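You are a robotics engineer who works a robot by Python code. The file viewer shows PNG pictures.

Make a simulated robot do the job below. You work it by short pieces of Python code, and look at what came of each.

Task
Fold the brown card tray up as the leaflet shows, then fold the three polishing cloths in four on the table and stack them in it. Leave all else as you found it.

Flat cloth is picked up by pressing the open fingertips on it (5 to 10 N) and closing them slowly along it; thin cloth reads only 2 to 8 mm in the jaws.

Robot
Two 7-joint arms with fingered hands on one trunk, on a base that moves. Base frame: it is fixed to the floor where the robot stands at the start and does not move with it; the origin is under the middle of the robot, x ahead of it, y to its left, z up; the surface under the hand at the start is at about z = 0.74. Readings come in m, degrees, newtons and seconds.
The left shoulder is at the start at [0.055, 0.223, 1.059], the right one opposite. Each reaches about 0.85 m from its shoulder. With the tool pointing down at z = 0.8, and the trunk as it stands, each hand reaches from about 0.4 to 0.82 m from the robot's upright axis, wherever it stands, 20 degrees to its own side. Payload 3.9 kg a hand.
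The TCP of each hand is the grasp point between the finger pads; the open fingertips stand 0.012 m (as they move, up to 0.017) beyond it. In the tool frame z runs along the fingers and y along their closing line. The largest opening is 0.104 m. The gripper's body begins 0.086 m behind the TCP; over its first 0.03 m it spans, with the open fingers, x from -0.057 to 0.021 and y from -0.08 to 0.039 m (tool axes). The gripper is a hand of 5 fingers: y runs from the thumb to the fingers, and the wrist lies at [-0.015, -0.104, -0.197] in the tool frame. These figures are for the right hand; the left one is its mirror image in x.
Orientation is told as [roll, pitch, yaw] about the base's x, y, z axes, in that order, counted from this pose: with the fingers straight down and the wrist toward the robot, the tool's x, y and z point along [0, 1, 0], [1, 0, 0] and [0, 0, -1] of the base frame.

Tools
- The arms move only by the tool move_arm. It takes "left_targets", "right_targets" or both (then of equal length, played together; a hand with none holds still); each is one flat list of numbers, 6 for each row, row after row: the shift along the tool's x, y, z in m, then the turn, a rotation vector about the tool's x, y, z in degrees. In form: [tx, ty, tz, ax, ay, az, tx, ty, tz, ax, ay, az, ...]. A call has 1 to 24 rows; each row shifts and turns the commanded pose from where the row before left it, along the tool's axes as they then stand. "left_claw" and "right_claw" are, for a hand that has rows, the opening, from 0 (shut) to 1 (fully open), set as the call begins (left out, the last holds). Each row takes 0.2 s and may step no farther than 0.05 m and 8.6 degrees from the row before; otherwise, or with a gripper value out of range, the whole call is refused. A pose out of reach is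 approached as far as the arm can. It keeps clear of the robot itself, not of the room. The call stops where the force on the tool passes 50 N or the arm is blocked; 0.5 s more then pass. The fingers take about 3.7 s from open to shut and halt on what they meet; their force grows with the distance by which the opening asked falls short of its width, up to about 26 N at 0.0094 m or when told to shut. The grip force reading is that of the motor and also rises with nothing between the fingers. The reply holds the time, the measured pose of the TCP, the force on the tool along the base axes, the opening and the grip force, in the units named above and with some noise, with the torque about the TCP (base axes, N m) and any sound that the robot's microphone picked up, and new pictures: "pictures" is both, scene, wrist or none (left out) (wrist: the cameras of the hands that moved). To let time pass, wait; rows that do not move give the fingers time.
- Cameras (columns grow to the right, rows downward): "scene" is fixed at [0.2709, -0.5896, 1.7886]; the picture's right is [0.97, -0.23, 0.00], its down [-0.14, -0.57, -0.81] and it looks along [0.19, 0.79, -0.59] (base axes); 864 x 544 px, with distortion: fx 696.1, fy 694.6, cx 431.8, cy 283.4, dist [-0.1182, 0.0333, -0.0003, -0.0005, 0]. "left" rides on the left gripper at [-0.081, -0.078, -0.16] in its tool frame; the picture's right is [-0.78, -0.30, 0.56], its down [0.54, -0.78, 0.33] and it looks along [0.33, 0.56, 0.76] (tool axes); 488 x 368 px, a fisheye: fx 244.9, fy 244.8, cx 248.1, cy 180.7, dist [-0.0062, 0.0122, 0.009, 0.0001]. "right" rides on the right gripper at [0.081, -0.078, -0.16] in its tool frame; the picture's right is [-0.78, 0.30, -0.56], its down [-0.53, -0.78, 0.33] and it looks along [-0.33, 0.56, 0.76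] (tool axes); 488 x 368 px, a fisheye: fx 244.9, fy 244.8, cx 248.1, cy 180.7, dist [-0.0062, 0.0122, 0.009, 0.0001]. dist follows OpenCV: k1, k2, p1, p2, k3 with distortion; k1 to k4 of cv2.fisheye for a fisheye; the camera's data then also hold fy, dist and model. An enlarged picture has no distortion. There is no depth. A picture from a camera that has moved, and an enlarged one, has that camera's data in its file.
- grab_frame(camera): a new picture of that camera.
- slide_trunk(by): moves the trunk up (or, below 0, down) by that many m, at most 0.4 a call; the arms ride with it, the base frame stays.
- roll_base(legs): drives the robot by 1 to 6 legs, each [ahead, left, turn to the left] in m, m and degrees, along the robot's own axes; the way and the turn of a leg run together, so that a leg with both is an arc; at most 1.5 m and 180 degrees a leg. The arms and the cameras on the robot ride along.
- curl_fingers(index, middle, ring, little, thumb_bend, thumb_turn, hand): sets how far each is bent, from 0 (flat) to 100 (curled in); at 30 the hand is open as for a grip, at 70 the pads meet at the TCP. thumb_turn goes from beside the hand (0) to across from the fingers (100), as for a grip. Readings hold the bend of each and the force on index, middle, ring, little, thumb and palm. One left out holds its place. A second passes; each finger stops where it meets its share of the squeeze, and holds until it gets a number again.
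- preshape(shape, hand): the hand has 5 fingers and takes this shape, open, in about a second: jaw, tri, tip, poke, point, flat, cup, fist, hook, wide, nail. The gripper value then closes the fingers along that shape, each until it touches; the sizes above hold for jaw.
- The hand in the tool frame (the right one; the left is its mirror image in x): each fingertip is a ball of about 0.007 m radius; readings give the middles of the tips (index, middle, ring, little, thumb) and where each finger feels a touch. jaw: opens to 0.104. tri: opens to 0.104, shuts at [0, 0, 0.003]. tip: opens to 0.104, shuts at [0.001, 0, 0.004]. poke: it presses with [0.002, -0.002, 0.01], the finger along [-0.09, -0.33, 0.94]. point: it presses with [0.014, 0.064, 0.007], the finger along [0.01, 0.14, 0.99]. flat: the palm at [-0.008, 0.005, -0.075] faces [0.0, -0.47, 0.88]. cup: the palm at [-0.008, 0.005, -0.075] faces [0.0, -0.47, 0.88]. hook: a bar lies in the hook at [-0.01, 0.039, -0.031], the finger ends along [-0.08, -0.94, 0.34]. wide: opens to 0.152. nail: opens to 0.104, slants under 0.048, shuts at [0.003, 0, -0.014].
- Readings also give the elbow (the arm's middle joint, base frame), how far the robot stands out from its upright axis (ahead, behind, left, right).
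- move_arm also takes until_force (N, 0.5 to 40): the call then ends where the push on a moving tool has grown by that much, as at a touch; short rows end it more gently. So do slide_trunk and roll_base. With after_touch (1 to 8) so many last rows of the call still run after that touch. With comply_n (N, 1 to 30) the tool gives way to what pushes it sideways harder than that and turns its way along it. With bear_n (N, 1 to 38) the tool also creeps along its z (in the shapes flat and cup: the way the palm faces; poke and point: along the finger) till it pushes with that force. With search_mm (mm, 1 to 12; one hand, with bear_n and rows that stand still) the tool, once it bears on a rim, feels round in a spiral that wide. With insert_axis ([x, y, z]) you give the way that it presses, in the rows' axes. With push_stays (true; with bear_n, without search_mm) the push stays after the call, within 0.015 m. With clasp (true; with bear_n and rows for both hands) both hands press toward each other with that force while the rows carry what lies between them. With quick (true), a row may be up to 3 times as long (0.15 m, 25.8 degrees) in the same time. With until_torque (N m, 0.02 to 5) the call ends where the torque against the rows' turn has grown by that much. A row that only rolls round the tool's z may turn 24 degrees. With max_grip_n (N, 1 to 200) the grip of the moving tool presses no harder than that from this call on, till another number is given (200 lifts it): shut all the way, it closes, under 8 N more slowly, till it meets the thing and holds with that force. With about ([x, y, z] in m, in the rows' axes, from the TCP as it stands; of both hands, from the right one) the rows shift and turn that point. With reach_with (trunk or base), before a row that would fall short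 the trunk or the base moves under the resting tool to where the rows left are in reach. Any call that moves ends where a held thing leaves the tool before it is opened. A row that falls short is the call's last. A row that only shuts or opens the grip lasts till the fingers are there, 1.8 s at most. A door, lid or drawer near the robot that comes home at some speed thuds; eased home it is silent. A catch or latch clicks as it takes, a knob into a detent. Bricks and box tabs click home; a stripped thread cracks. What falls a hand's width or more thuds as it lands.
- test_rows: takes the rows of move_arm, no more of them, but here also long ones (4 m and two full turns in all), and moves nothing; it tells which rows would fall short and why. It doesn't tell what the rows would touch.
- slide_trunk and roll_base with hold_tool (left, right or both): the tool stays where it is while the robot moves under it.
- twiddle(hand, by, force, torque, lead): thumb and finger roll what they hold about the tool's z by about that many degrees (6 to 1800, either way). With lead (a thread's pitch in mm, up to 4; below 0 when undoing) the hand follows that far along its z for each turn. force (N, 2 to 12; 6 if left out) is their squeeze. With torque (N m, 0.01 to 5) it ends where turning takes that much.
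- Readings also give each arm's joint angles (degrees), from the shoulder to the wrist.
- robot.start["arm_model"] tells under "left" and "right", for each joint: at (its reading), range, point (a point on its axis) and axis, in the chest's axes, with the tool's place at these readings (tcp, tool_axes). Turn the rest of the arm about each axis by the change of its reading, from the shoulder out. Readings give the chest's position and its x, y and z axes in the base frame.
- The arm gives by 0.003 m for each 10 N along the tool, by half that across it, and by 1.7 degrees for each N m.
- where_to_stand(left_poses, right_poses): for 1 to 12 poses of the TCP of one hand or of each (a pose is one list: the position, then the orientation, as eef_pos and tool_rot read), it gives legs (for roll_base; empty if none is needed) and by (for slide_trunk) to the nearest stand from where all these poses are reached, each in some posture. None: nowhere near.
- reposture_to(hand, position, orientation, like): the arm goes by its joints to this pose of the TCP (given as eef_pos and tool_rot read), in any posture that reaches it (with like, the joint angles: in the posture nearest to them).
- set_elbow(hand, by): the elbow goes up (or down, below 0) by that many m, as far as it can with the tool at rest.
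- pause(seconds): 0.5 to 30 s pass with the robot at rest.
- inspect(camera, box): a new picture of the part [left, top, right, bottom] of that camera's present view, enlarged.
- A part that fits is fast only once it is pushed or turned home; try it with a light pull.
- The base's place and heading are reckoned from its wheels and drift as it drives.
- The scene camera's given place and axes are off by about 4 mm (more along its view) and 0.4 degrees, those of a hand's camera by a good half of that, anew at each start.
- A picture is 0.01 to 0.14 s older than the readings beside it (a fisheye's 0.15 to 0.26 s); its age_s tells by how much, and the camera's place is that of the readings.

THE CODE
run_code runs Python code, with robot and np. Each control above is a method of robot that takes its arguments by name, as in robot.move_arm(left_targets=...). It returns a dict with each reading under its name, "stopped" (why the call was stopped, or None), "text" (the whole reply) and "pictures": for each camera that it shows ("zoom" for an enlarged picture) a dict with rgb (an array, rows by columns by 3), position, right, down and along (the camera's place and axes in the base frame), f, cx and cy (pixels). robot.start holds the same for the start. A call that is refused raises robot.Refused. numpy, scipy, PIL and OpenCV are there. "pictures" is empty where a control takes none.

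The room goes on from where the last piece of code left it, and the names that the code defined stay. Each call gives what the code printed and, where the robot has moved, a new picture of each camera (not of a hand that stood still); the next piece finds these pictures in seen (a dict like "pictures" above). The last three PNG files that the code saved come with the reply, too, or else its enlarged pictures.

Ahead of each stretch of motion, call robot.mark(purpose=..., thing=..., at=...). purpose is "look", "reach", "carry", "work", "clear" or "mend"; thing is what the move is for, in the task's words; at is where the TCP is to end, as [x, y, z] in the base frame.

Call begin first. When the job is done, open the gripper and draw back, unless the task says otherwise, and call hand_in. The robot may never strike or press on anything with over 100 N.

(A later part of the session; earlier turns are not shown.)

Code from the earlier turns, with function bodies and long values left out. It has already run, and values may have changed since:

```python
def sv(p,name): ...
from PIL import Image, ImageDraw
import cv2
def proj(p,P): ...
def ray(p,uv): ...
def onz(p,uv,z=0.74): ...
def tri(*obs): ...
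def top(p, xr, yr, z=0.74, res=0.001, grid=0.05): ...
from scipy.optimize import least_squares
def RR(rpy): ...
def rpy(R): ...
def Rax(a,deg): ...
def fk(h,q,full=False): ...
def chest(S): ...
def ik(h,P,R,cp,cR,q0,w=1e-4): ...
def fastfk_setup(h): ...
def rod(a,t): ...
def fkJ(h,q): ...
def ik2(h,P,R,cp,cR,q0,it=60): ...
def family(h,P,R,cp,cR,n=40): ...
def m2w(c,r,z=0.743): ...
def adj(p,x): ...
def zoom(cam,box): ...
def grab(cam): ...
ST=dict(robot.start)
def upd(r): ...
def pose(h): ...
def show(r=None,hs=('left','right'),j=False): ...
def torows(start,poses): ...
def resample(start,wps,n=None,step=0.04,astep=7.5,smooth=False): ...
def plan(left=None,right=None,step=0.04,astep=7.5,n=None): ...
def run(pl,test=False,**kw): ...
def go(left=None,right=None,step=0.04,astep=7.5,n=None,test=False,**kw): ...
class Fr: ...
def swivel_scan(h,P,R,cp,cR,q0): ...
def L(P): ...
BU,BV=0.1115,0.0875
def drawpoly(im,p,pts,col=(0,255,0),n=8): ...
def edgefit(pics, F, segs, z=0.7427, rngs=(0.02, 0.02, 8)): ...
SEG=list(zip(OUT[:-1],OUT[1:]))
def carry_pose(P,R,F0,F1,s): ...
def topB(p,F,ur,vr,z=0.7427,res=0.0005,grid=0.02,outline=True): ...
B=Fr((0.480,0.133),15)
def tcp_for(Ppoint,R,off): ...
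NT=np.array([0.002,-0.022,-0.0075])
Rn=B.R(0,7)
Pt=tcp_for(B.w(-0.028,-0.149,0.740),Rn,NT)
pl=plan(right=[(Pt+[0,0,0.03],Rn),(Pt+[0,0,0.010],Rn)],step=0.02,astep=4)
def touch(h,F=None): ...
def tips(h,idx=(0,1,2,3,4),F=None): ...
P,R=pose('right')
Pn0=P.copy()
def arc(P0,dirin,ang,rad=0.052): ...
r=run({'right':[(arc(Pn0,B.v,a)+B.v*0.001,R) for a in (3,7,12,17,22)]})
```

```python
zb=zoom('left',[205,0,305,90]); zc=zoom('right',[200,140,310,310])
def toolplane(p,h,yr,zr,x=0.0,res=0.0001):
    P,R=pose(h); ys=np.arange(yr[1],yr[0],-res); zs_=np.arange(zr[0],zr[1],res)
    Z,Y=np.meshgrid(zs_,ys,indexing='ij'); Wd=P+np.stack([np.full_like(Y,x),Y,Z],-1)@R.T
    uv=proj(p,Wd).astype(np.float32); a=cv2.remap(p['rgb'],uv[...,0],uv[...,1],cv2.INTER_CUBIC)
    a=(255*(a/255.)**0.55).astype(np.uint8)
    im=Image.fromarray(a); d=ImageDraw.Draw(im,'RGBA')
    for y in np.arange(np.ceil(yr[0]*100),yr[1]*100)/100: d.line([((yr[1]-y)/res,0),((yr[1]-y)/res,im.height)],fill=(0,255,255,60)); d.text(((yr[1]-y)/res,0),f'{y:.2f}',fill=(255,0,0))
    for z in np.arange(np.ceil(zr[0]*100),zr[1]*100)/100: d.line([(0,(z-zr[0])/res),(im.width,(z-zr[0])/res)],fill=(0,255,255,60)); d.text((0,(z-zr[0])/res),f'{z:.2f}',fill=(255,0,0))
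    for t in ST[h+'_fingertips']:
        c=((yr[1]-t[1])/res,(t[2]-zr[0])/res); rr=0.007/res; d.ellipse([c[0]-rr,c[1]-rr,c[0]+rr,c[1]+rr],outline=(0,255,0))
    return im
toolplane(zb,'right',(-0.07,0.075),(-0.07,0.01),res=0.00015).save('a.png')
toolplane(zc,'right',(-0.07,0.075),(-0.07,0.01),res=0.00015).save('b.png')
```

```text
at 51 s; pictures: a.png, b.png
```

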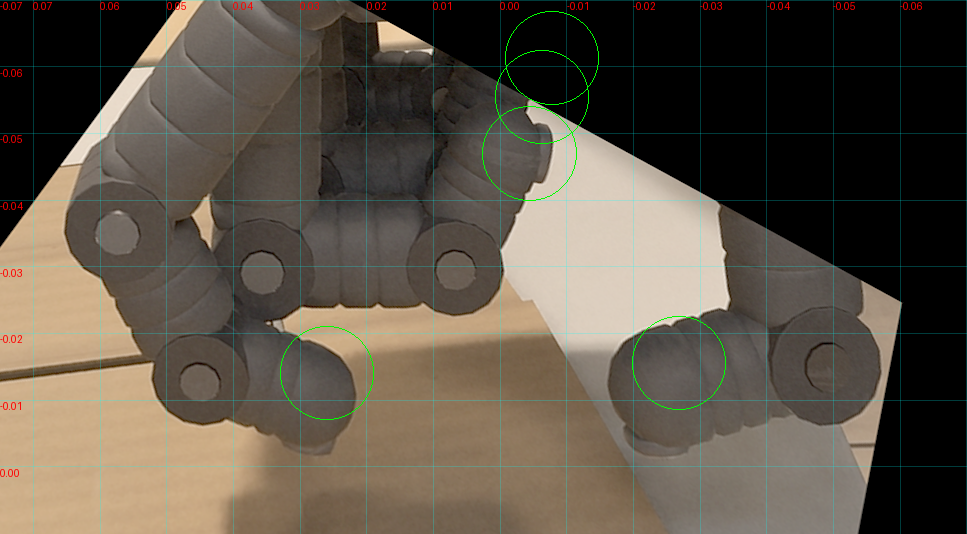

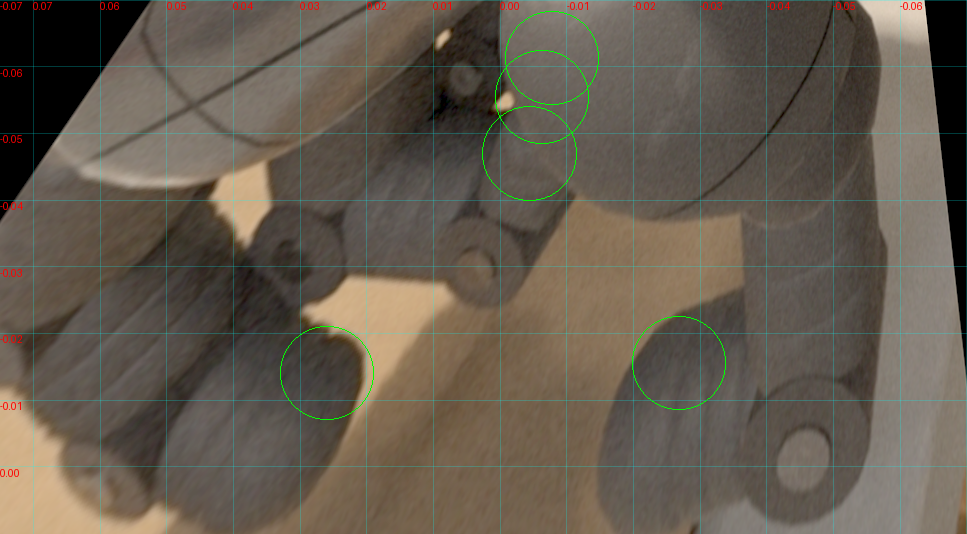

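```python
zr=zoom('right',[30,90,320,330])
topB(zr,B,(-0.2,0.2),(-0.22,0.0),z=0.740,res=0.0004,grid=0.01).save('a.png')
B2=Fr((0.437,0.122),15)
TH=np.array([0.001,-0.0268,-0.0156])
cp,cR=chest(ST); qR=np.array(ST['right_joint angles'])
for yaw,pit in [(0,10),(0,30),(25,30),(45,30)]:
    R=B2.R(yaw,pit); P=tcp_for(B2.w(-0.028,-0.135,0.730),R,TH)
    F=swivel_scan('right',P,R,cp,cR,qR)
    if F: f=max(F,key=lambda f:f[2]); print(yaw,pit,P.round(3),f[0].round(),f[1].round(2),round(f[2]),P+R@np.array([-0.015,-0.104,-0.197]))
    go(right=[(P+[0,0,0.03],R),(P,R)],test=True)
```

```text
0 10 [0.342 0.067 0.719] [ 18.   3. -63. 124. -24. -92.  42.] [ 0.12 -0.22  0.74] 20 [0.2141 0.0167 0.8952]
2 rows; test: every row is in reach
right fingertips at the last pose, as now bent (base frame): [[0.364, 0.074, 0.737], [0.333, 0.054, 0.765], [0.333, 0.037, 0.772], [0.333, 0.026, 0.779], [0.313, 0.059, 0.729]]
0 30 [0.344 0.067 0.73 ] [ 39.  15. -92. 124. -36. -93.  74.] [ 0.21 -0.29  0.78] 20 [0.1658 0.0038 0.8485]
4 rows; test: every row is in reach
right fingertips at the last pose, as now bent (base frame): [[0.358, 0.073, 0.755], [0.32, 0.051, 0.768], [0.318, 0.034, 0.774], [0.317, 0.022, 0.779], [0.314, 0.06, 0.729]]
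25 30 [0.338 0.079 0.73 ] [ 46.  27. -92. 129. -23. -66.  68.] [ 0.24 -0.35  0.82] 15 [ 0.2034 -0.0535  0.8485]
6 rows; test: every row is in reach
right fingertips at the last pose, as now bent (base frame): [[0.348, 0.09, 0.755], [0.323, 0.054, 0.768], [0.328, 0.038, 0.774], [0.332, 0.026, 0.779], [0.314, 0.059, 0.729]]
45 30 [0.33  0.086 0.73 ] [  70.   31. -109.  127.  -18.  -44.   80.] [ 0.31 -0.38  0.91] 17 [ 0.2489 -0.0844  0.8485]
8 rows; test: every row is in reach
right fingertips at the last pose, as now bent (base frame): [[0.336, 0.1, 0.755], [0.324, 0.058, 0.768], [0.335, 0.044, 0.774], [0.342, 0.035, 0.779], [0.314, 0.059, 0.729]]
at 51 s; pictures: scene, a.png
```

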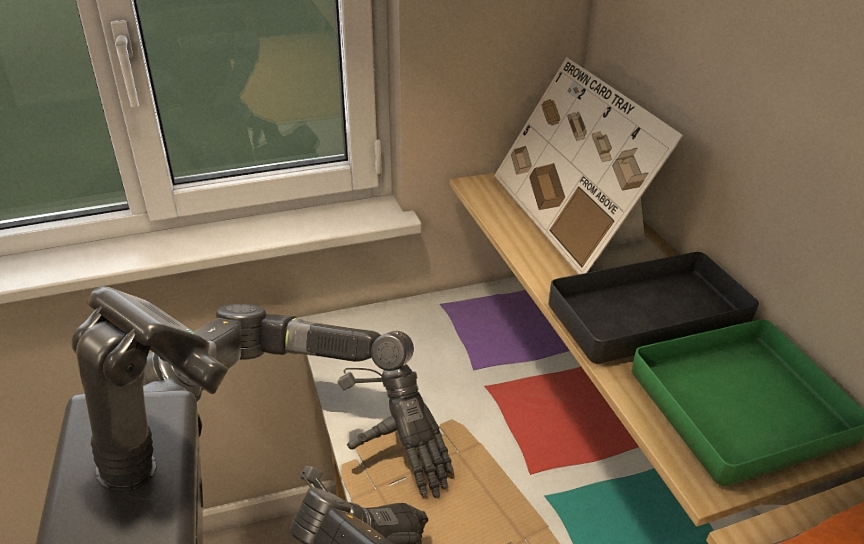

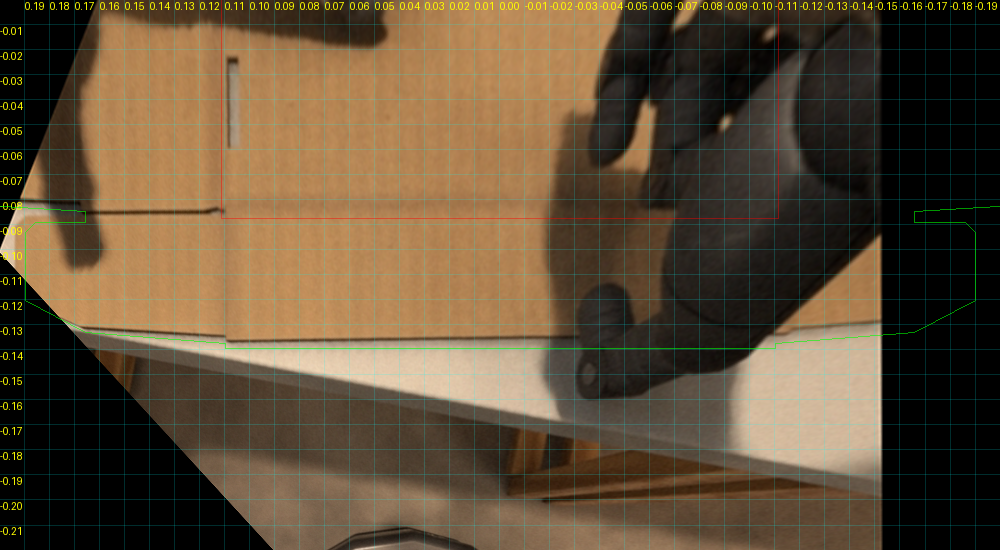

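```python
Bold=B; B=Fr((0.484,0.134),15.5)
R=B.R(0,29); Tc=Bold.w(-0.028,-0.181,0.7295)
P0_,Rc=pose('right')
wps=[(tcp_for(Tc+[-0.001,0,0.034],B.R(0,22),TH),B.R(0,22)),(tcp_for(Tc+[-0.001,0,0.015],R,TH),R),(tcp_for(Tc,R,TH),R)]
robot.mark(purpose='mend',thing='brown card tray, near long wall',at=L(wps[-1][0]))
r=go(right=wps,step=0.012,astep=4); show(r,j=True); tips('right')
```

```text
> right joints allow a turn about the tool's z of: [10.0, -170.0]
left t 53.0 [0.4403, 0.2678, 0.7304] [-3.5, -1.7, -76.5] F [1.7, -1.9, 8.8] gap 0.1399 ff [0.0, 8.7, 0.3, 0.1, 0.0, 0.0] q [42.6, 60.6, -40.2, 99.5, 98.4, -69.5, -53.9] el [0.163, 0.502, 0.925]
right t 53.0 [0.3422, 0.0661, 0.7283] [0.2, -28.9, 15.8] F [0.0, 0.1, 0.5] gap 0.0376 ff [0.1, 0.0, 0.0, 0.1, 0.1, 0.2] q [84.2, -1.9, -128.7, 125.5, -0.3, -109.4, 123.6] el [0.367, -0.197, 0.965]
  tip right 0 [0.0013, 0.026, -0.0141] [-0.0262 -0.1388  0.7532]
  tip right 1 [-0.0089, -0.0044, -0.047] [-0.0367 -0.1813  0.7673]
  tip right 2 [-0.0245, -0.0063, -0.0555] [-0.0524 -0.187   0.7738]
  tip right 3 [-0.036, -0.0078, -0.0613] [-0.0639 -0.191   0.7781]
  tip right 4 [0.0005, -0.0268, -0.0156] [-0.0273 -0.1858  0.729 ]
at 53 s; pictures: scene, right
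```

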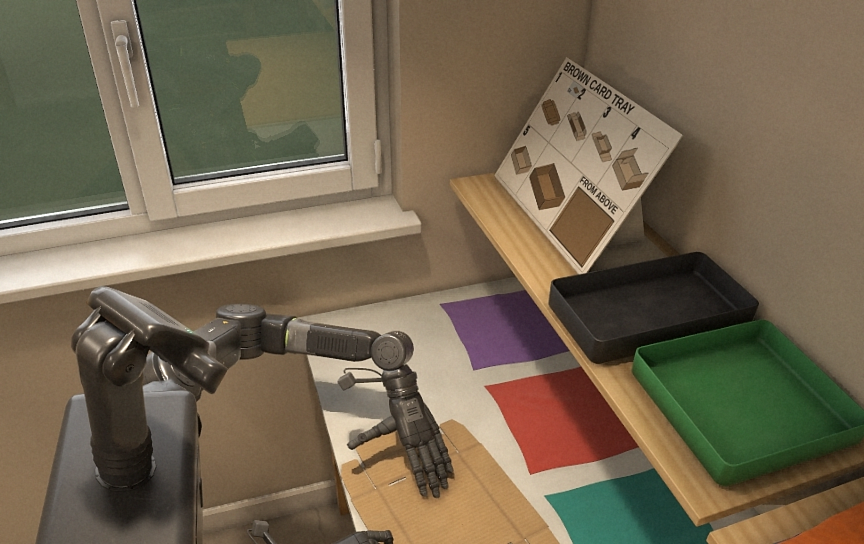

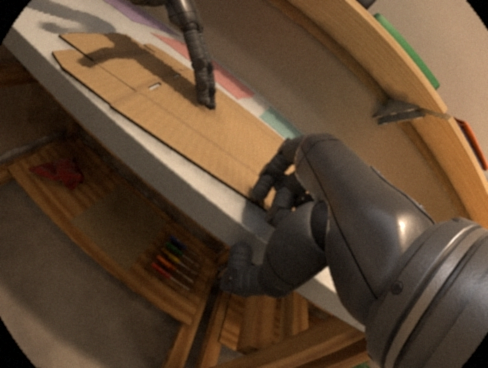

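```python
P,R=pose('left')
robot.mark(purpose='carry',thing='brown card tray',at=L(P-B.v*0.057))
r=run({'left':[(P-B.v*s,R) for s in (0.003,0.01,0.02,0.03,0.04,0.05,0.056,0.058,0.057,0.057)]},bear_n=9,push_stays=True,insert_axis=L(R.T@np.array([0,0,-1.]))); show(r); touch('left')
B2=Fr((B.c-0.054*B.v)[:2],15.5)
gl=grab('left'); gs=zoom('scene',[320,370,540,544]); gr=zoom('right',[30,20,320,300])
for pics in ([gl],[gs],[gr]):
    G,sc=edgefit(pics,B2,SEG); print(G.c,G.a,sc)
sv(zoom('right',[190,170,310,320]),'a.png')
topB(gr,B2,(-0.24,0.24),(-0.17,0.17)).save('b.png')
topB(gl,B2,(-0.24,0.24),(-0.17,0.17)).save('c.png')
```

```text
> left joints allow a turn about the tool's z of: [160.0, -120.0]
left t 55.5 [0.3835, 0.2531, 0.7308] [-3.6, -1.8, -76.8] F [-2.1, -1.9, 9.1] gap 0.1399 ff [0.1, 10.0, 0.0, 0.0, 0.0, 0.0]
right t 55.5 [0.342, 0.066, 0.7291] [0.2, -29.0, 15.7] F [0.0, 0.1, 0.4] gap 0.0376 ff [0.0, 0.1, 0.0, 0.0, 0.0, 0.0]
  touch left 1 [0.0072, 0.1, -0.01] [ 0.0417 -0.0612  0.7435]
[0.4261 0.1152 0.    ] 18.898405568706345 -10.816161
[0.423  0.1238 0.    ] 19.29771500598775 -10.967959
[0.4233 0.1199 0.    ] 19.92856485853771 -4.943764
at 56 s; pictures: scene, left, a.png, b.png, c.png
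```

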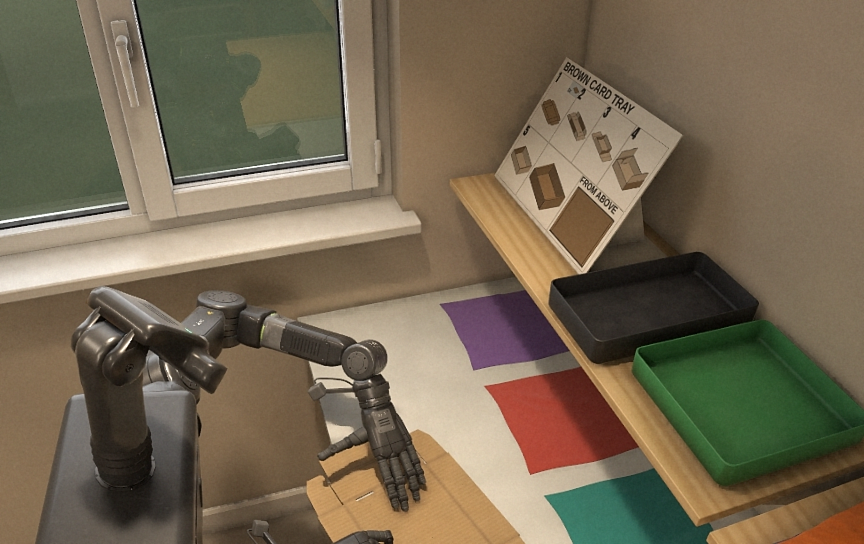

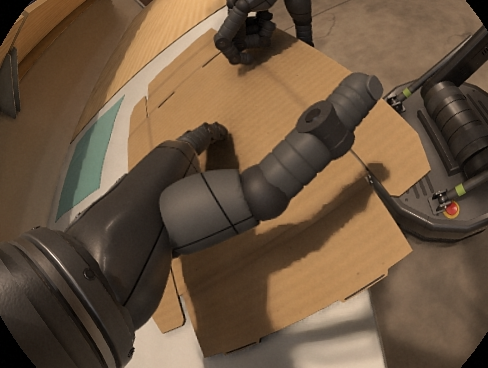

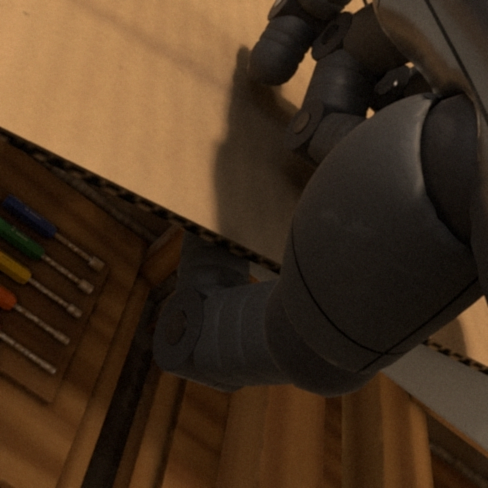

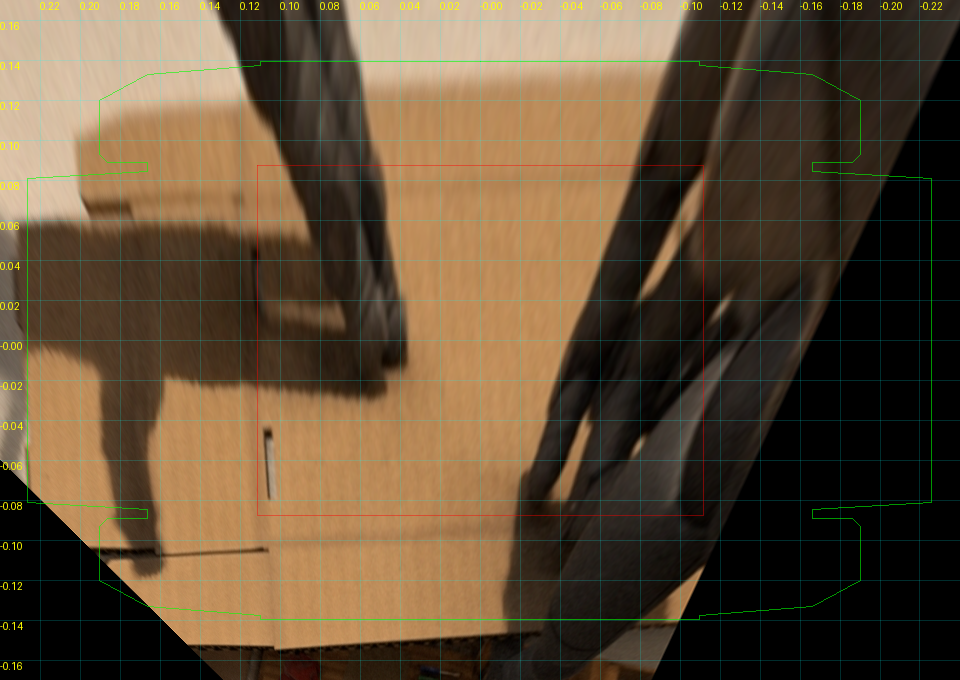

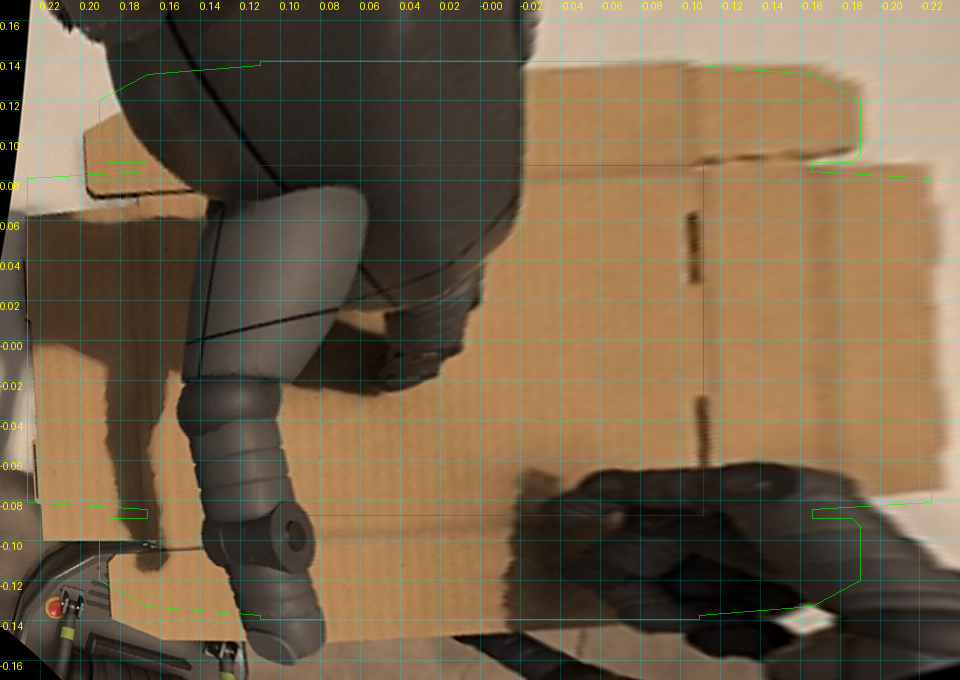

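```python
B=Fr((0.4233,0.1195),19.5); tips('right',(4,))
def wallpt(phi,r,off,sgn=-1,u=0.0,F=None):
    F=F or B; c,s=np.cos(np.radians(phi)),np.sin(np.radians(phi))
    return F.w(u,sgn*(0.0865+r*c+off*s),0.7427+r*s-off*c)
P,R=pose('right'); u0=B.l(P+R@TH)[0]
def nearpose(phi):
    k=np.clip(phi/110,0,1); R=B.R(-3.8*(1-k),29-21*k); return tcp_for(wallpt(phi,0.040,0.0107,-1,u0),R,TH),R
robot.mark(purpose='work',thing='brown card tray, near long wall',at=L(nearpose(120)[0]))
for seq in [(0,8,16),(26,36,46),(58,70,80,90)]:
    r=run({'right':[nearpose(a) for a in seq]}); show(r); touch('right'); tips('right',(4,))
sv(zoom('right',[100,60,310,320]),'a.png')
```

```text
tip right 4 [0.0005, -0.0268, -0.0156] [-0.0208 -0.1254  0.7298]
  > right joints allow a turn about the tool's z of: [10.0, -170.0]
left t 56.7 [0.3851, 0.2544, 0.731] [-3.5, -1.6, -76.6] F [2.0, 1.5, 8.1] gap 0.1399 ff [0.0, 8.4, 0.0, 0.0, 0.0, 0.0]
right t 56.7 [0.3401, 0.0654, 0.7399] [0.0, -26.5, 16.3] F [-0.8, -0.5, -3.5] gap 0.0382 ff [0.1, 0.1, 0.0, 0.1, 3.6, 0.1]
  touch right 4 [0.0019, -0.0255, -0.0201] [-0.0196 -0.1281  0.7465]
  tip right 4 [0.0016, -0.0277, -0.0146] [-0.0199 -0.1277  0.7406]
  > right joints allow a turn about the tool's z of: [10.0, -150.0]
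left t 57.9 [0.3852, 0.2542, 0.7344] [-3.3, -2.4, -76.6] F [1.5, 2.9, 11.5] gap 0.1398 ff [0.7, 11.1, 0.1, 0.0, 0.0, 0.0]
right t 57.9 [0.3436, 0.0678, 0.7584] [0.1, -19.9, 17.6] F [-2.4, -3.3, -5.1] gap 0.0378 ff [0.0, 0.1, 0.0, 0.0, 6.1, 0.0]
  touch right 4 [0.0008, -0.0231, -0.0204] [-0.0204 -0.121   0.7697]
  tip right 4 [0.0018, -0.0273, -0.0151] [-0.0193 -0.1231  0.7633]
  > right joints allow a turn about the tool's z of: [70.0, -90.0]
left t 59.3 [0.3873, 0.2548, 0.7374] [-3.3, -2.0, -75.6] F [6.0, 1.6, 10.0] gap 0.1407 ff [0.0, 10.2, 0.0, 0.0, 0.0, 0.0]
right t 59.3 [0.366, 0.076, 0.7731] [0.0, -11.9, 18.6] F [-4.9, -3.4, -3.6] gap 0.0378 ff [0.0, 0.0, 0.1, 0.1, 6.9, 0.1]
  touch right 4 [0.0023, -0.023, -0.0169] [-0.0192 -0.0945  0.7849]
  tip right 4 [0.0018, -0.0275, -0.015] [-0.0196 -0.0985  0.7821]
at 59 s; pictures: scene, right, left, a.png
```

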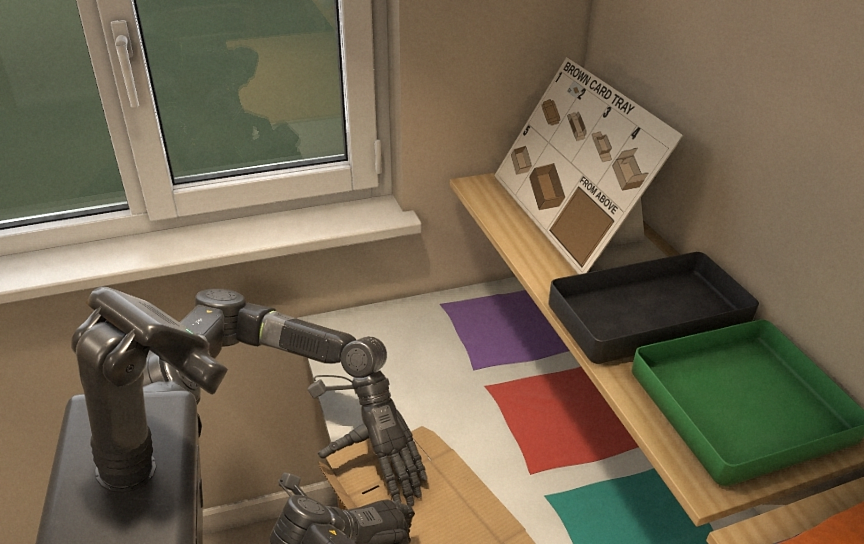

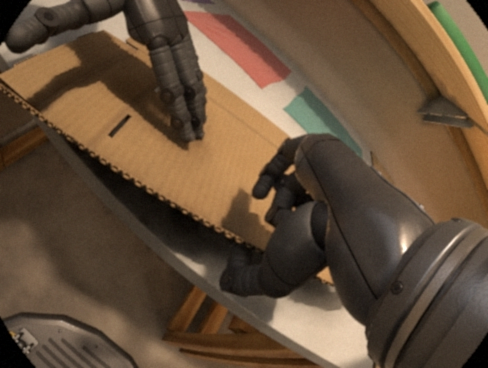

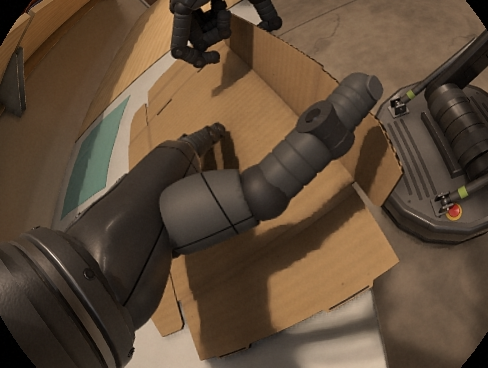

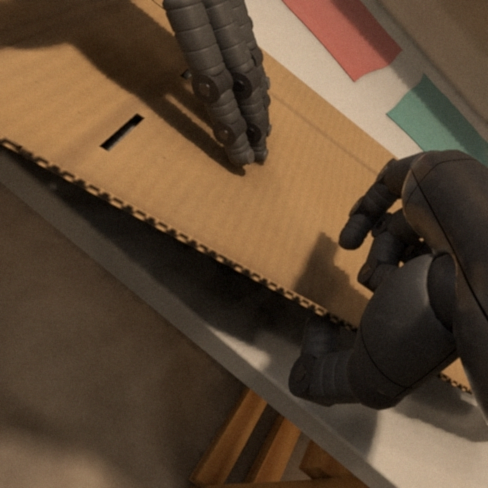

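```python
def tray_lines(F,near=0,far=0,ears=(0,0,0,0),ends=((0,0),(0,0)),tilt=0,z0=0.7427):
    # ears: near-right, far-right, near-left, far-left ; ends: right (outer, roll), left
    Ls=[]; T=lambda p:F.w(p[0],0.0875+(p[1]-0.0875)*np.cos(np.radians(tilt))+p[2]*np.sin(np.radians(tilt)),z0+p[2]*np.cos(np.radians(tilt))-(p[1]-0.0875)*np.sin(np.radians(tilt)))
    Ls.append([T(p) for p in [(BU,BV,0),(-BU,BV,0),(-BU,-BV,0),(BU,-BV,0),(BU,BV,0)]])
    for su in (-1,1):
        for a,b in((0.029,0.063),(-0.063,-0.029)): Ls.append([T(p) for p in [(su*0.1025,a,0),(su*0.1025,b,0),(su*0.1075,b,0),(su*0.1075,a,0),(su*0.1025,a,0)]])
    for sv_,phi,(er,el) in ((-1,near,(ears[0],ears[2])),(1,far,(ears[1],ears[3]))):
        c,s=np.cos(np.radians(phi)),np.sin(np.radians(phi)); e=np.array([0,sv_*c,s]); n=np.array([0,-sv_*s,c]); o=np.array([0,sv_*0.0865,0]); U=np.array([1.,0,0])
        Ls.append([T(o+U*a+e*b) for a,b in[(-0.110,0),(-0.110,0.053),(0.110,0.053),(0.110,0)]])
        for su,ea in((-1,er),(1,el)):
            d=su*U*np.cos(np.radians(ea))+n*np.sin(np.radians(ea))
            Ls.append([T(o+su*U*0.109+d*a+e*b) for a,b in[(0,0.051),(0.057,0.0465),(0.081,0.0335),(0.081,0.0065),(0.077,0.0025),(0,0.0025)]])
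    for su,(a1,a2) in zip((-1,1),ends):
        p=np.array([su*BU,0,0.]); pts=[(p,0.0865)]
        for ln,an,w in((0.054,a1,0.0865),(0.008,a1+a2/2,0.0845),(0.0525,a1+a2,0.081)):
            p=p+ln*np.array([su*np.cos(np.radians(an)),0,np.sin(np.radians(an))]); pts.append((p,w))
        V=np.array([0,1.,0]); Ls.append([T(p+V*w) for p,w in pts]+[T(p-V*w) for p,w in pts[::-1]]); Ls.append([T(pts[1][0]+V*0.0865),T(pts[1][0]-V*0.0865)])
    return Ls
def overlay(p,Ls,name,k=1):
    q=dict(p); im=Image.fromarray(p['rgb'])
    if k!=1:
        im=im.resize((im.width*k,im.height*k),Image.BICUBIC); q['f']=p['f']*k; q['cx']=(p['cx']+.5)*k-.5; q['cy']=(p['cy']+.5)*k-.5
        if 'fy' in p: q['fy']=p['fy']*k
    for l in Ls: drawpoly(im,q,l)
    im.save(name)
gl=zoom('left',[100,0,430,368]); gr=zoom('right',[0,20,340,320]); gs=zoom('scene',[300,400,540,544])
Ls=tray_lines(B,near=70)
overlay(gl,Ls,'a.png',2); overlay(gr,Ls,'b.png',2); overlay(gs,Ls,'c.png')
```

```text
at 59 s; pictures: a.png, b.png, c.png
```

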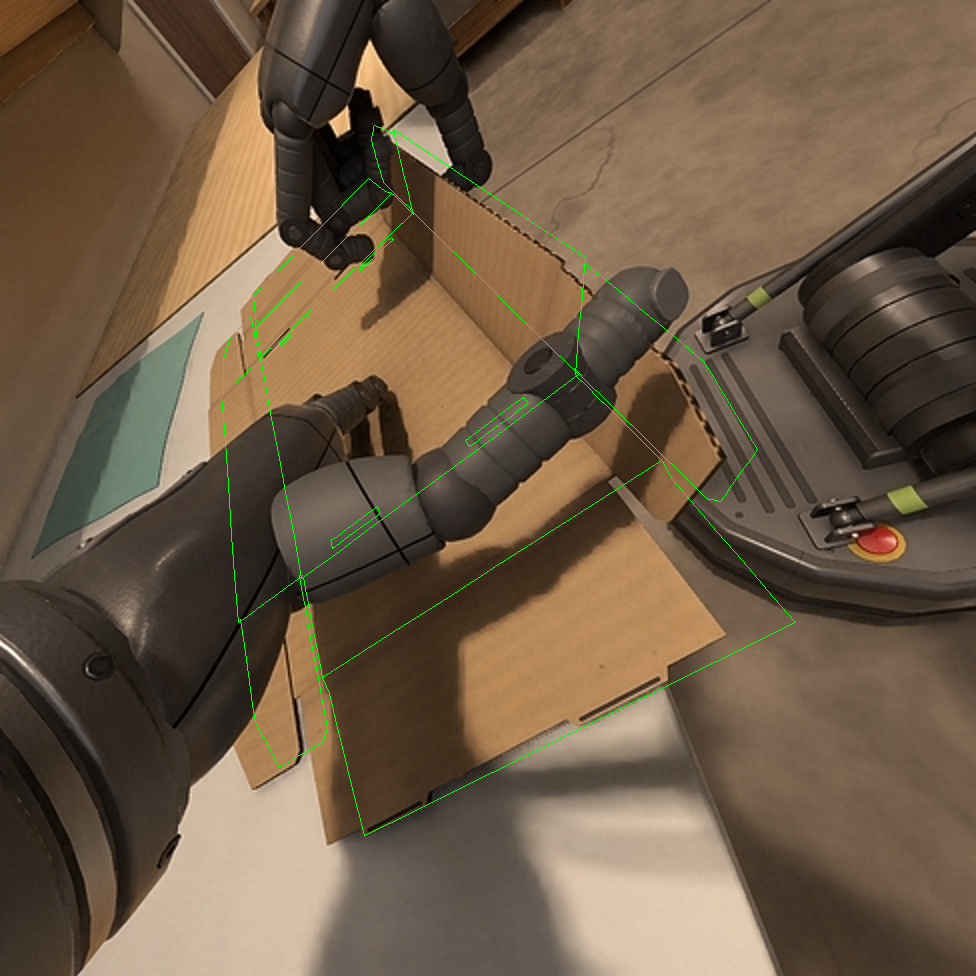

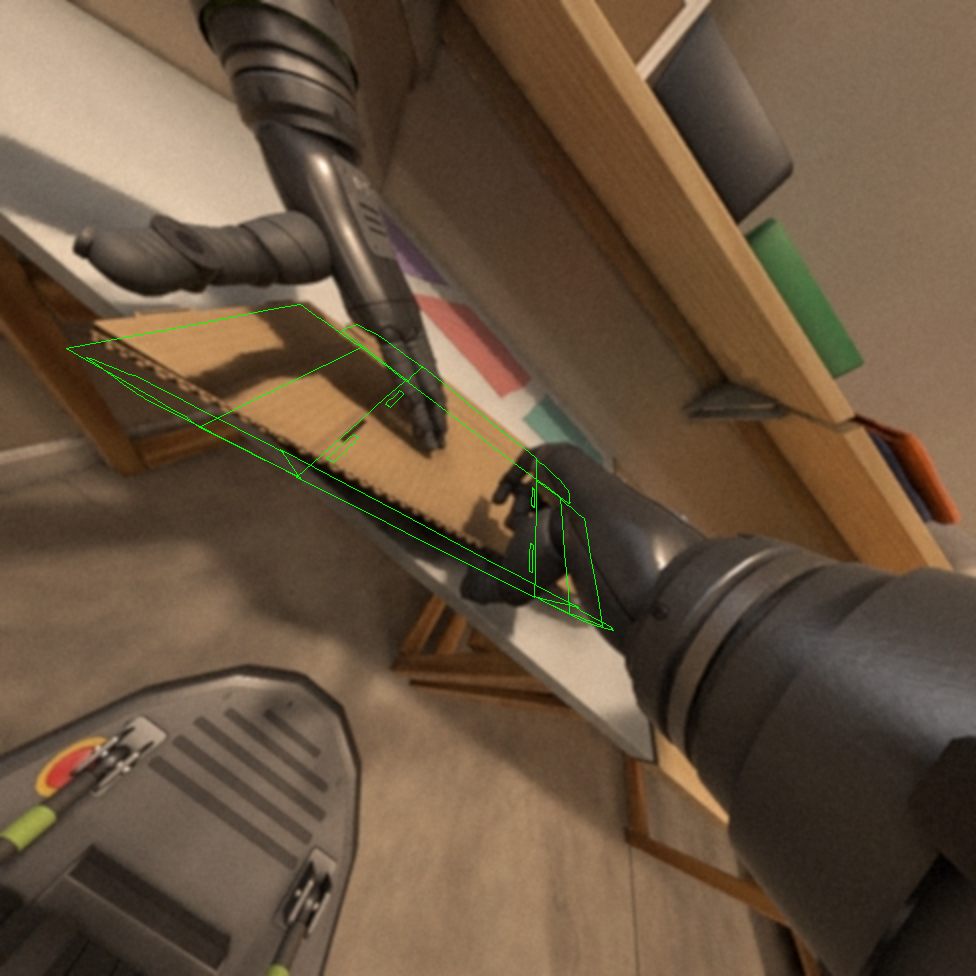

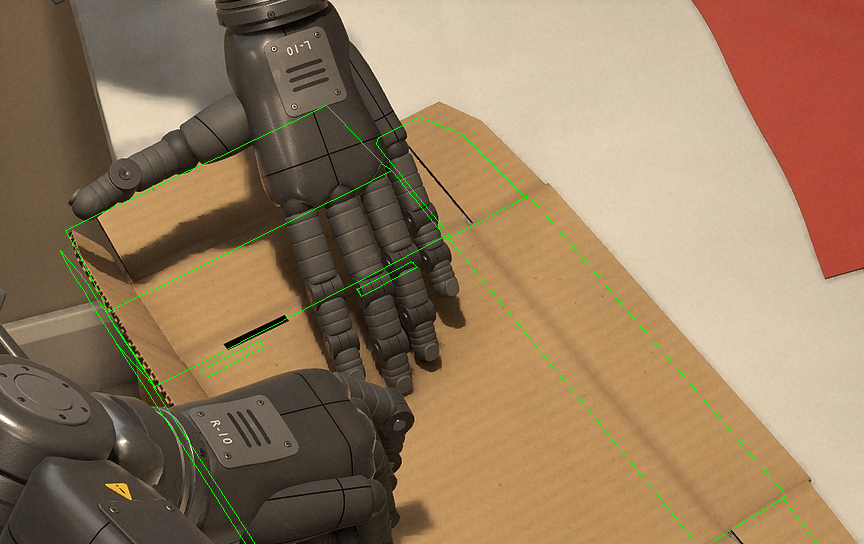

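```python
import os; print(os.listdir('.')[:20],len(os.listdir('.')))
def fitF(obs,F0,extra=None):
    def f(x):
        G=Fr(x[:2],x[2]); return np.concatenate([ (lambda o,d,W:np.cross(W-o,d))(*ray(p,uv),G.w(*q)) for p,uv,q in obs])
    s=least_squares(f,[F0.c[0],F0.c[1],F0.a],x_scale=[0.01,0.01,3]); G=Fr(s.x[:2],s.x[2]); print('fit',s.x,'res mm',np.round(np.linalg.norm(s.fun.reshape(-1,3),axis=1)*1000,1)); return G
Z=0.7427
B=fitF([(gs,(548,183),(0.110,0.1395,Z)),(gs,(810,480),(-0.110,0.1395,Z)),(gs,(440,102),(0.19,0.12,Z)),(gs,(477,117),(0.166,0.133,Z))],B)
print(B.l(tri((gs,(226,346)),(gr,(340/2,440/2)))[0]), B.l(tri((gs,(287,319)),(gr,(365/2,420/2)))[0]))
tips('right',(4,)); tips('left')
Ls=tray_lines(B,near=62,far=4,tilt=4)
overlay(gr,Ls,'b.png',2); overlay(gs,Ls,'c.png')
```

```text
['l1.png', 'now.json', '.link', 'l2.png', '.new', 'a.png', '.mark', 'c.png', '.shown', 'l0.png', 'printed.txt', 'pics', 'b.png'] 13
fit [ 0.4366  0.1266 19.6905] res mm [1.  2.1 1.3 3.1]
[ 0.1063 -0.0619  0.7501] [ 0.1051 -0.0271  0.7483]
  tip right 4 [0.0018, -0.0275, -0.015] [-0.0215 -0.1134  0.7821]
  tip left 0 [-0.0102, 0.0928, -0.0203] [ 0.0465 -0.0206  0.7615]
  tip left 1 [0.0125, 0.0992, -0.013] [0.0378 0.0009 0.7531]
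  tip left 2 [0.0314, 0.0917, -0.0183] [0.0436 0.0207 0.7571]
  tip left 3 [0.0519, 0.0746, -0.0336] [0.0592 0.0436 0.7705]
  tip left 4 [-0.1058, -0.013, -0.082] [ 0.1626 -0.1022  0.8248]
at 59 s; pictures: b.png, c.png
```

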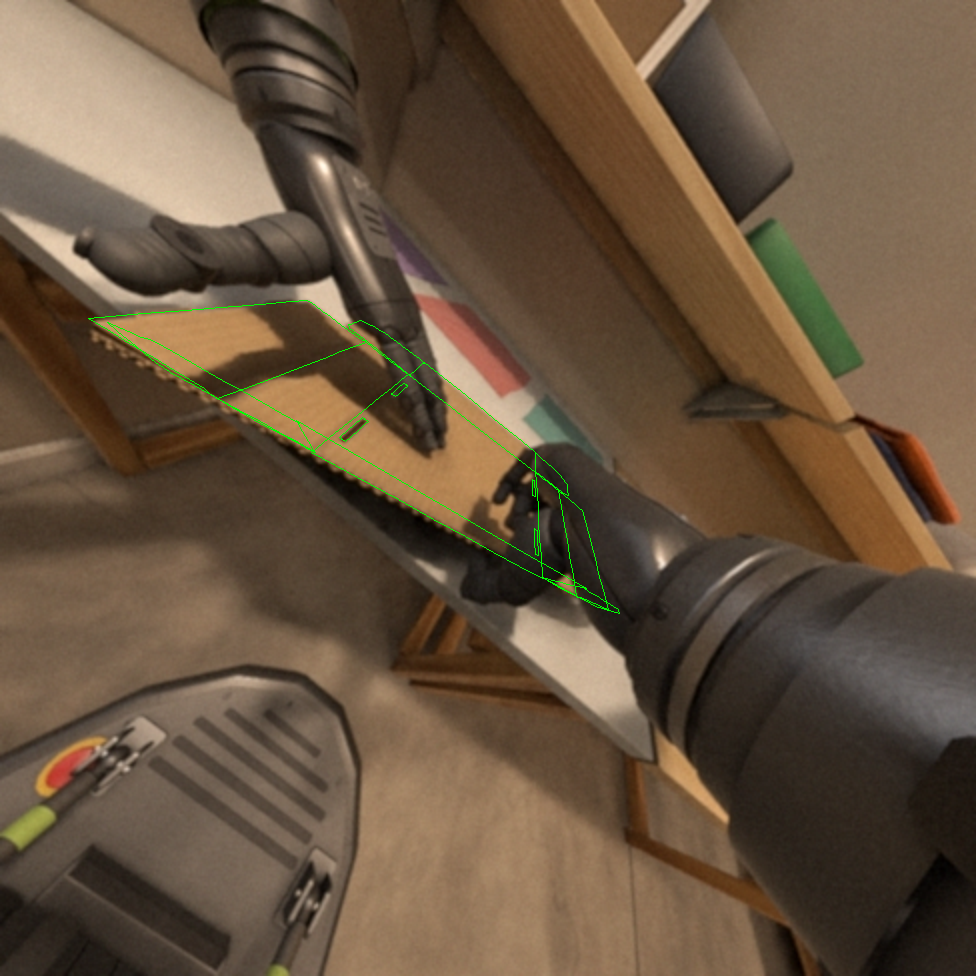

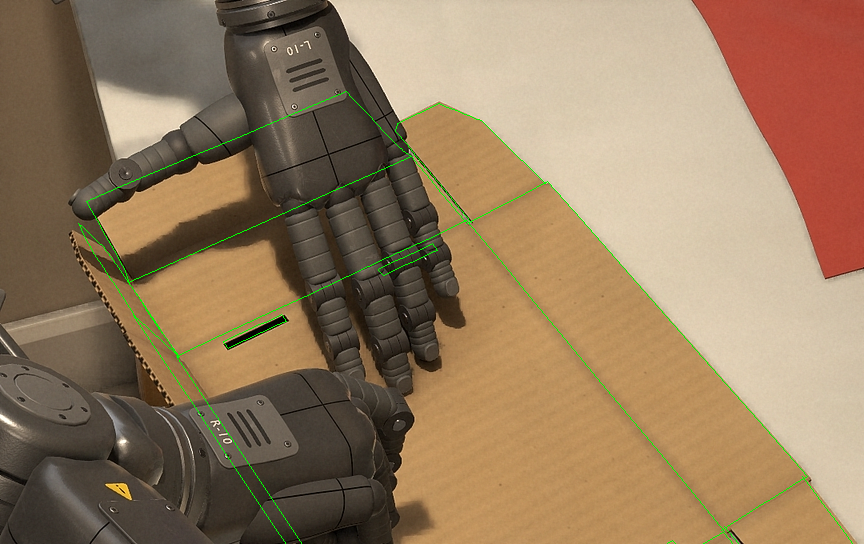

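```python
r=upd(robot.curl_fingers(hand='left',index=14,ring=11)); show(r,['left'])
P,R=pose('left')
r=run({'left':[(P,R)]*5},bear_n=18,push_stays=True,insert_axis=L(R.T@np.array([0,0,-1.]))); show(r); touch('left'); tips('right',(4,))
```

```text
left t 60.6 [0.3858, 0.2532, 0.7378] [-3.5, -1.9, -76.2] F [2.4, -0.6, 10.7] gap 0.1403 ff [8.8, 0.0, 2.4, 0.0, 0.1, 0.0]
  > left joints allow a turn about the tool's z of: [160.0, -120.0]
left t 62.4 [0.3848, 0.2537, 0.7327] [-3.6, -2.4, -76.6] F [-0.1, 3.4, 15.5] gap 0.1401 ff [12.7, 0.2, 2.9, 0.1, 0.1, 0.0]
right t 62.4 [0.3664, 0.0763, 0.7748] [0.0, -12.0, 18.5] F [-2.3, -2.8, -0.9] gap 0.0379 ff [0.0, 0.0, 0.0, 0.1, 3.5, 0.0]
  touch left 0 [-0.0074, 0.0817, -0.0064] [ 0.057  -0.0218  0.743 ]
  touch left 2 [0.0311, 0.086, -0.009] [0.0485 0.0161 0.7433]
  tip right 4 [0.0025, -0.027, -0.015] [-0.0206 -0.1125  0.7839]
at 62 s; pictures: scene, left
```

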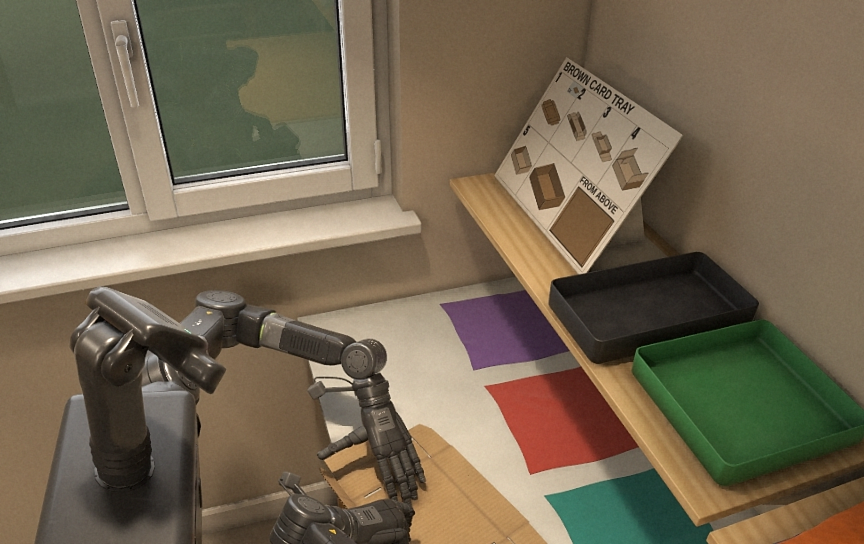

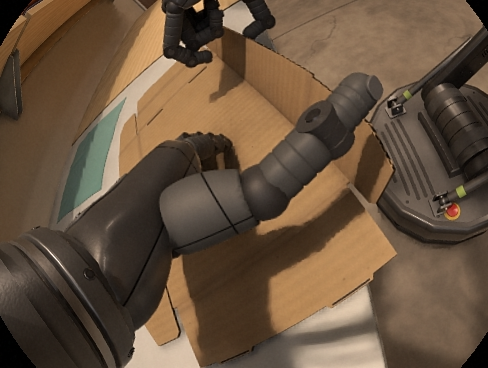

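```python
SEGF=[(a,b) for a,b in SEG if a[1]>-0.085 and b[1]>-0.085]
def looks(sbox=[300,400,560,544]):
    global gl,gr,gs
    gl=zoom('left',[100,0,430,368]); gr=zoom('right',[20,20,320,320]); gs=zoom('scene',sbox)
looks()
G,sc=edgefit([gs],B,SEGF); print(G.c,G.a,sc)
G2,sc=edgefit([gl],B,SEGF); print(G2.c,G2.a,sc)
Ls=tray_lines(G,near=62)
overlay(gl,Ls,'a.png',2);overlay(gr,Ls,'b.png',2); overlay(gs,Ls,'c.png')
```

```text
[0.445  0.1327 0.    ] 23.109179392728443 -10.097397
[0.4506 0.1259 0.    ] 22.804013219384302 -8.341467
at 62 s; pictures: a.png, b.png, c.png
```

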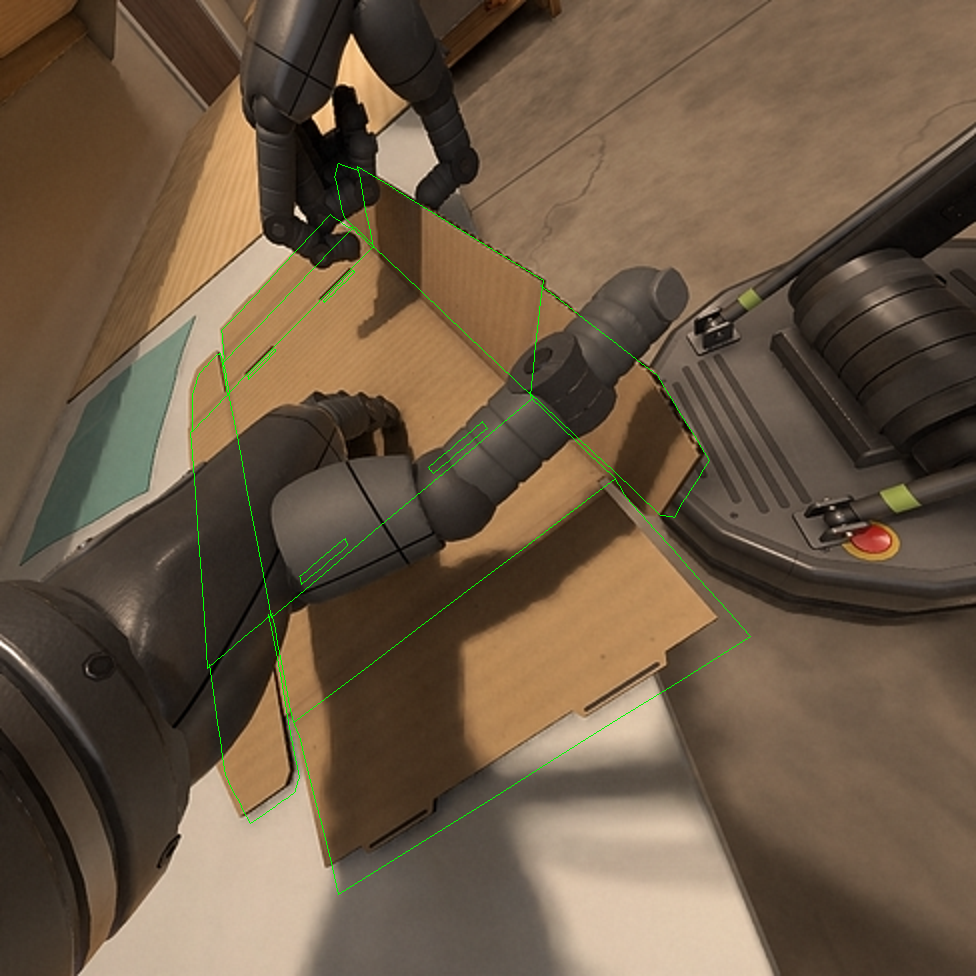

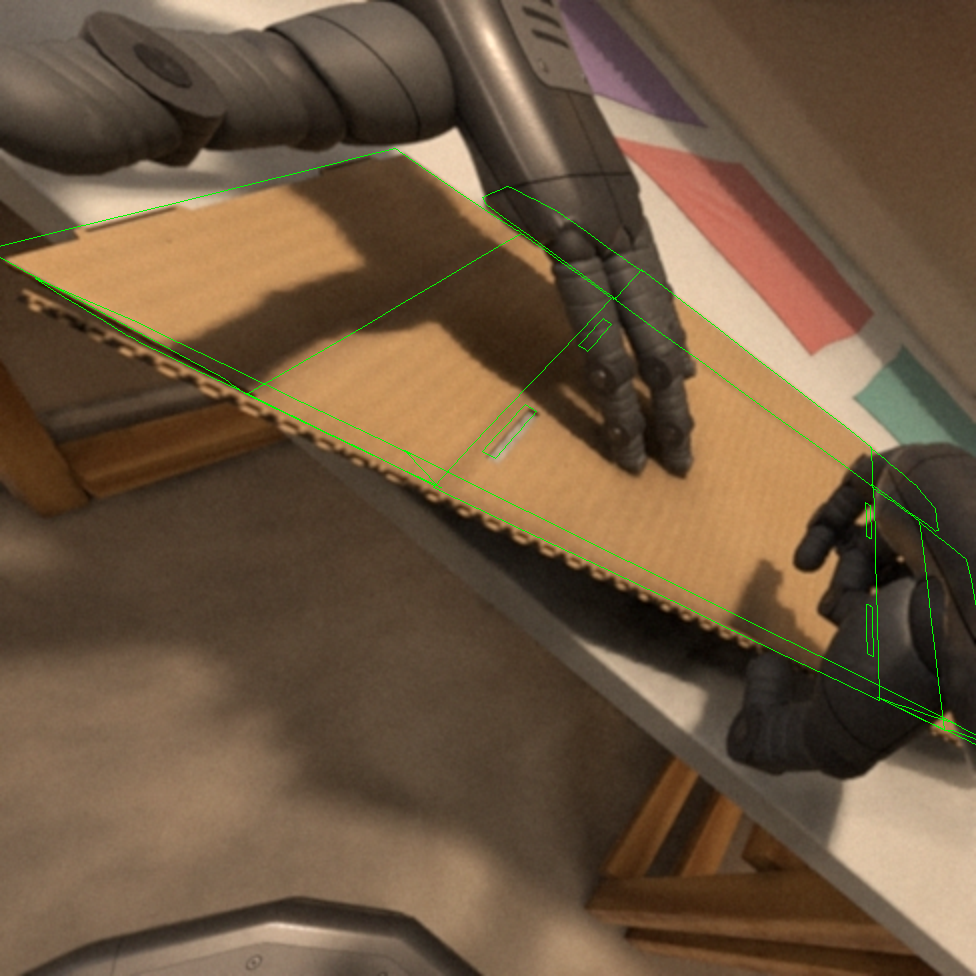

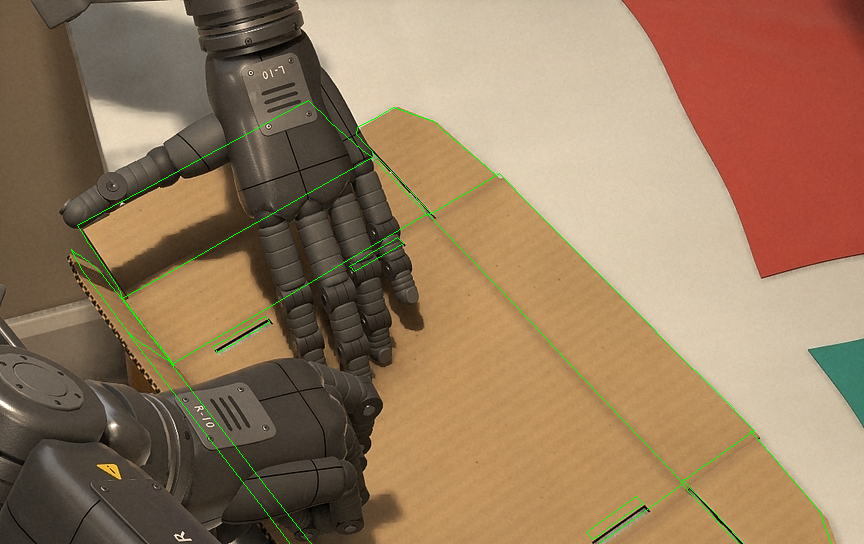

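```python
B=Fr((0.4452,0.1325),23.1)
def nearpose(phi,r=0.037,u=0.012,dv=0,yaw=-2):
    k=np.clip((phi-30)/80,0,1); R=B.R(yaw,16-8*k); return tcp_for(wallpt(phi,r,0.0107,-1,u)+B.v*dv,R,TH),R
robot.mark(purpose='work',thing='brown card tray, near long wall',at=L(nearpose(120)[0]))
r=go(right=[nearpose(42,0.047,-0.025,yaw=-4),nearpose(34,0.040,0.0),nearpose(36)],step=0.012); show(r); touch('right'); tips('right',(4,))
looks(); G,sc=edgefit([gs],B,SEGF); print(G.c,G.a,sc)
Ls=tray_lines(G,near=40)
overlay(gl,Ls,'a.png',2);overlay(gr,Ls,'b.png',2); overlay(gs,Ls,'c.png')
```

```text
> right joints allow a turn about the tool's z of: [70.0, -130.0]
left t 64.8 [0.3862, 0.2541, 0.7321] [-3.4, -2.8, -76.4] F [1.8, 2.9, 16.9] gap 0.139 ff [12.6, 0.2, 4.6, 0.0, 0.0, 0.0]
right t 64.8 [0.3572, 0.1049, 0.7472] [-0.2, -15.3, 21.3] F [-1.7, -0.4, -0.9] gap 0.0376 ff [0.0, 0.0, 0.0, 0.0, 2.0, 0.0]
  touch right 4 [0.003, -0.0221, -0.0189] [ 0.013  -0.118   0.7596]
  tip right 4 [0.0025, -0.027, -0.015] [ 0.0126 -0.1217  0.7545]
[0.4452 0.1321 0.    ] 23.133981134261873 -10.003891
at 65 s; pictures: scene, right, a.png, b.png, c.png
```

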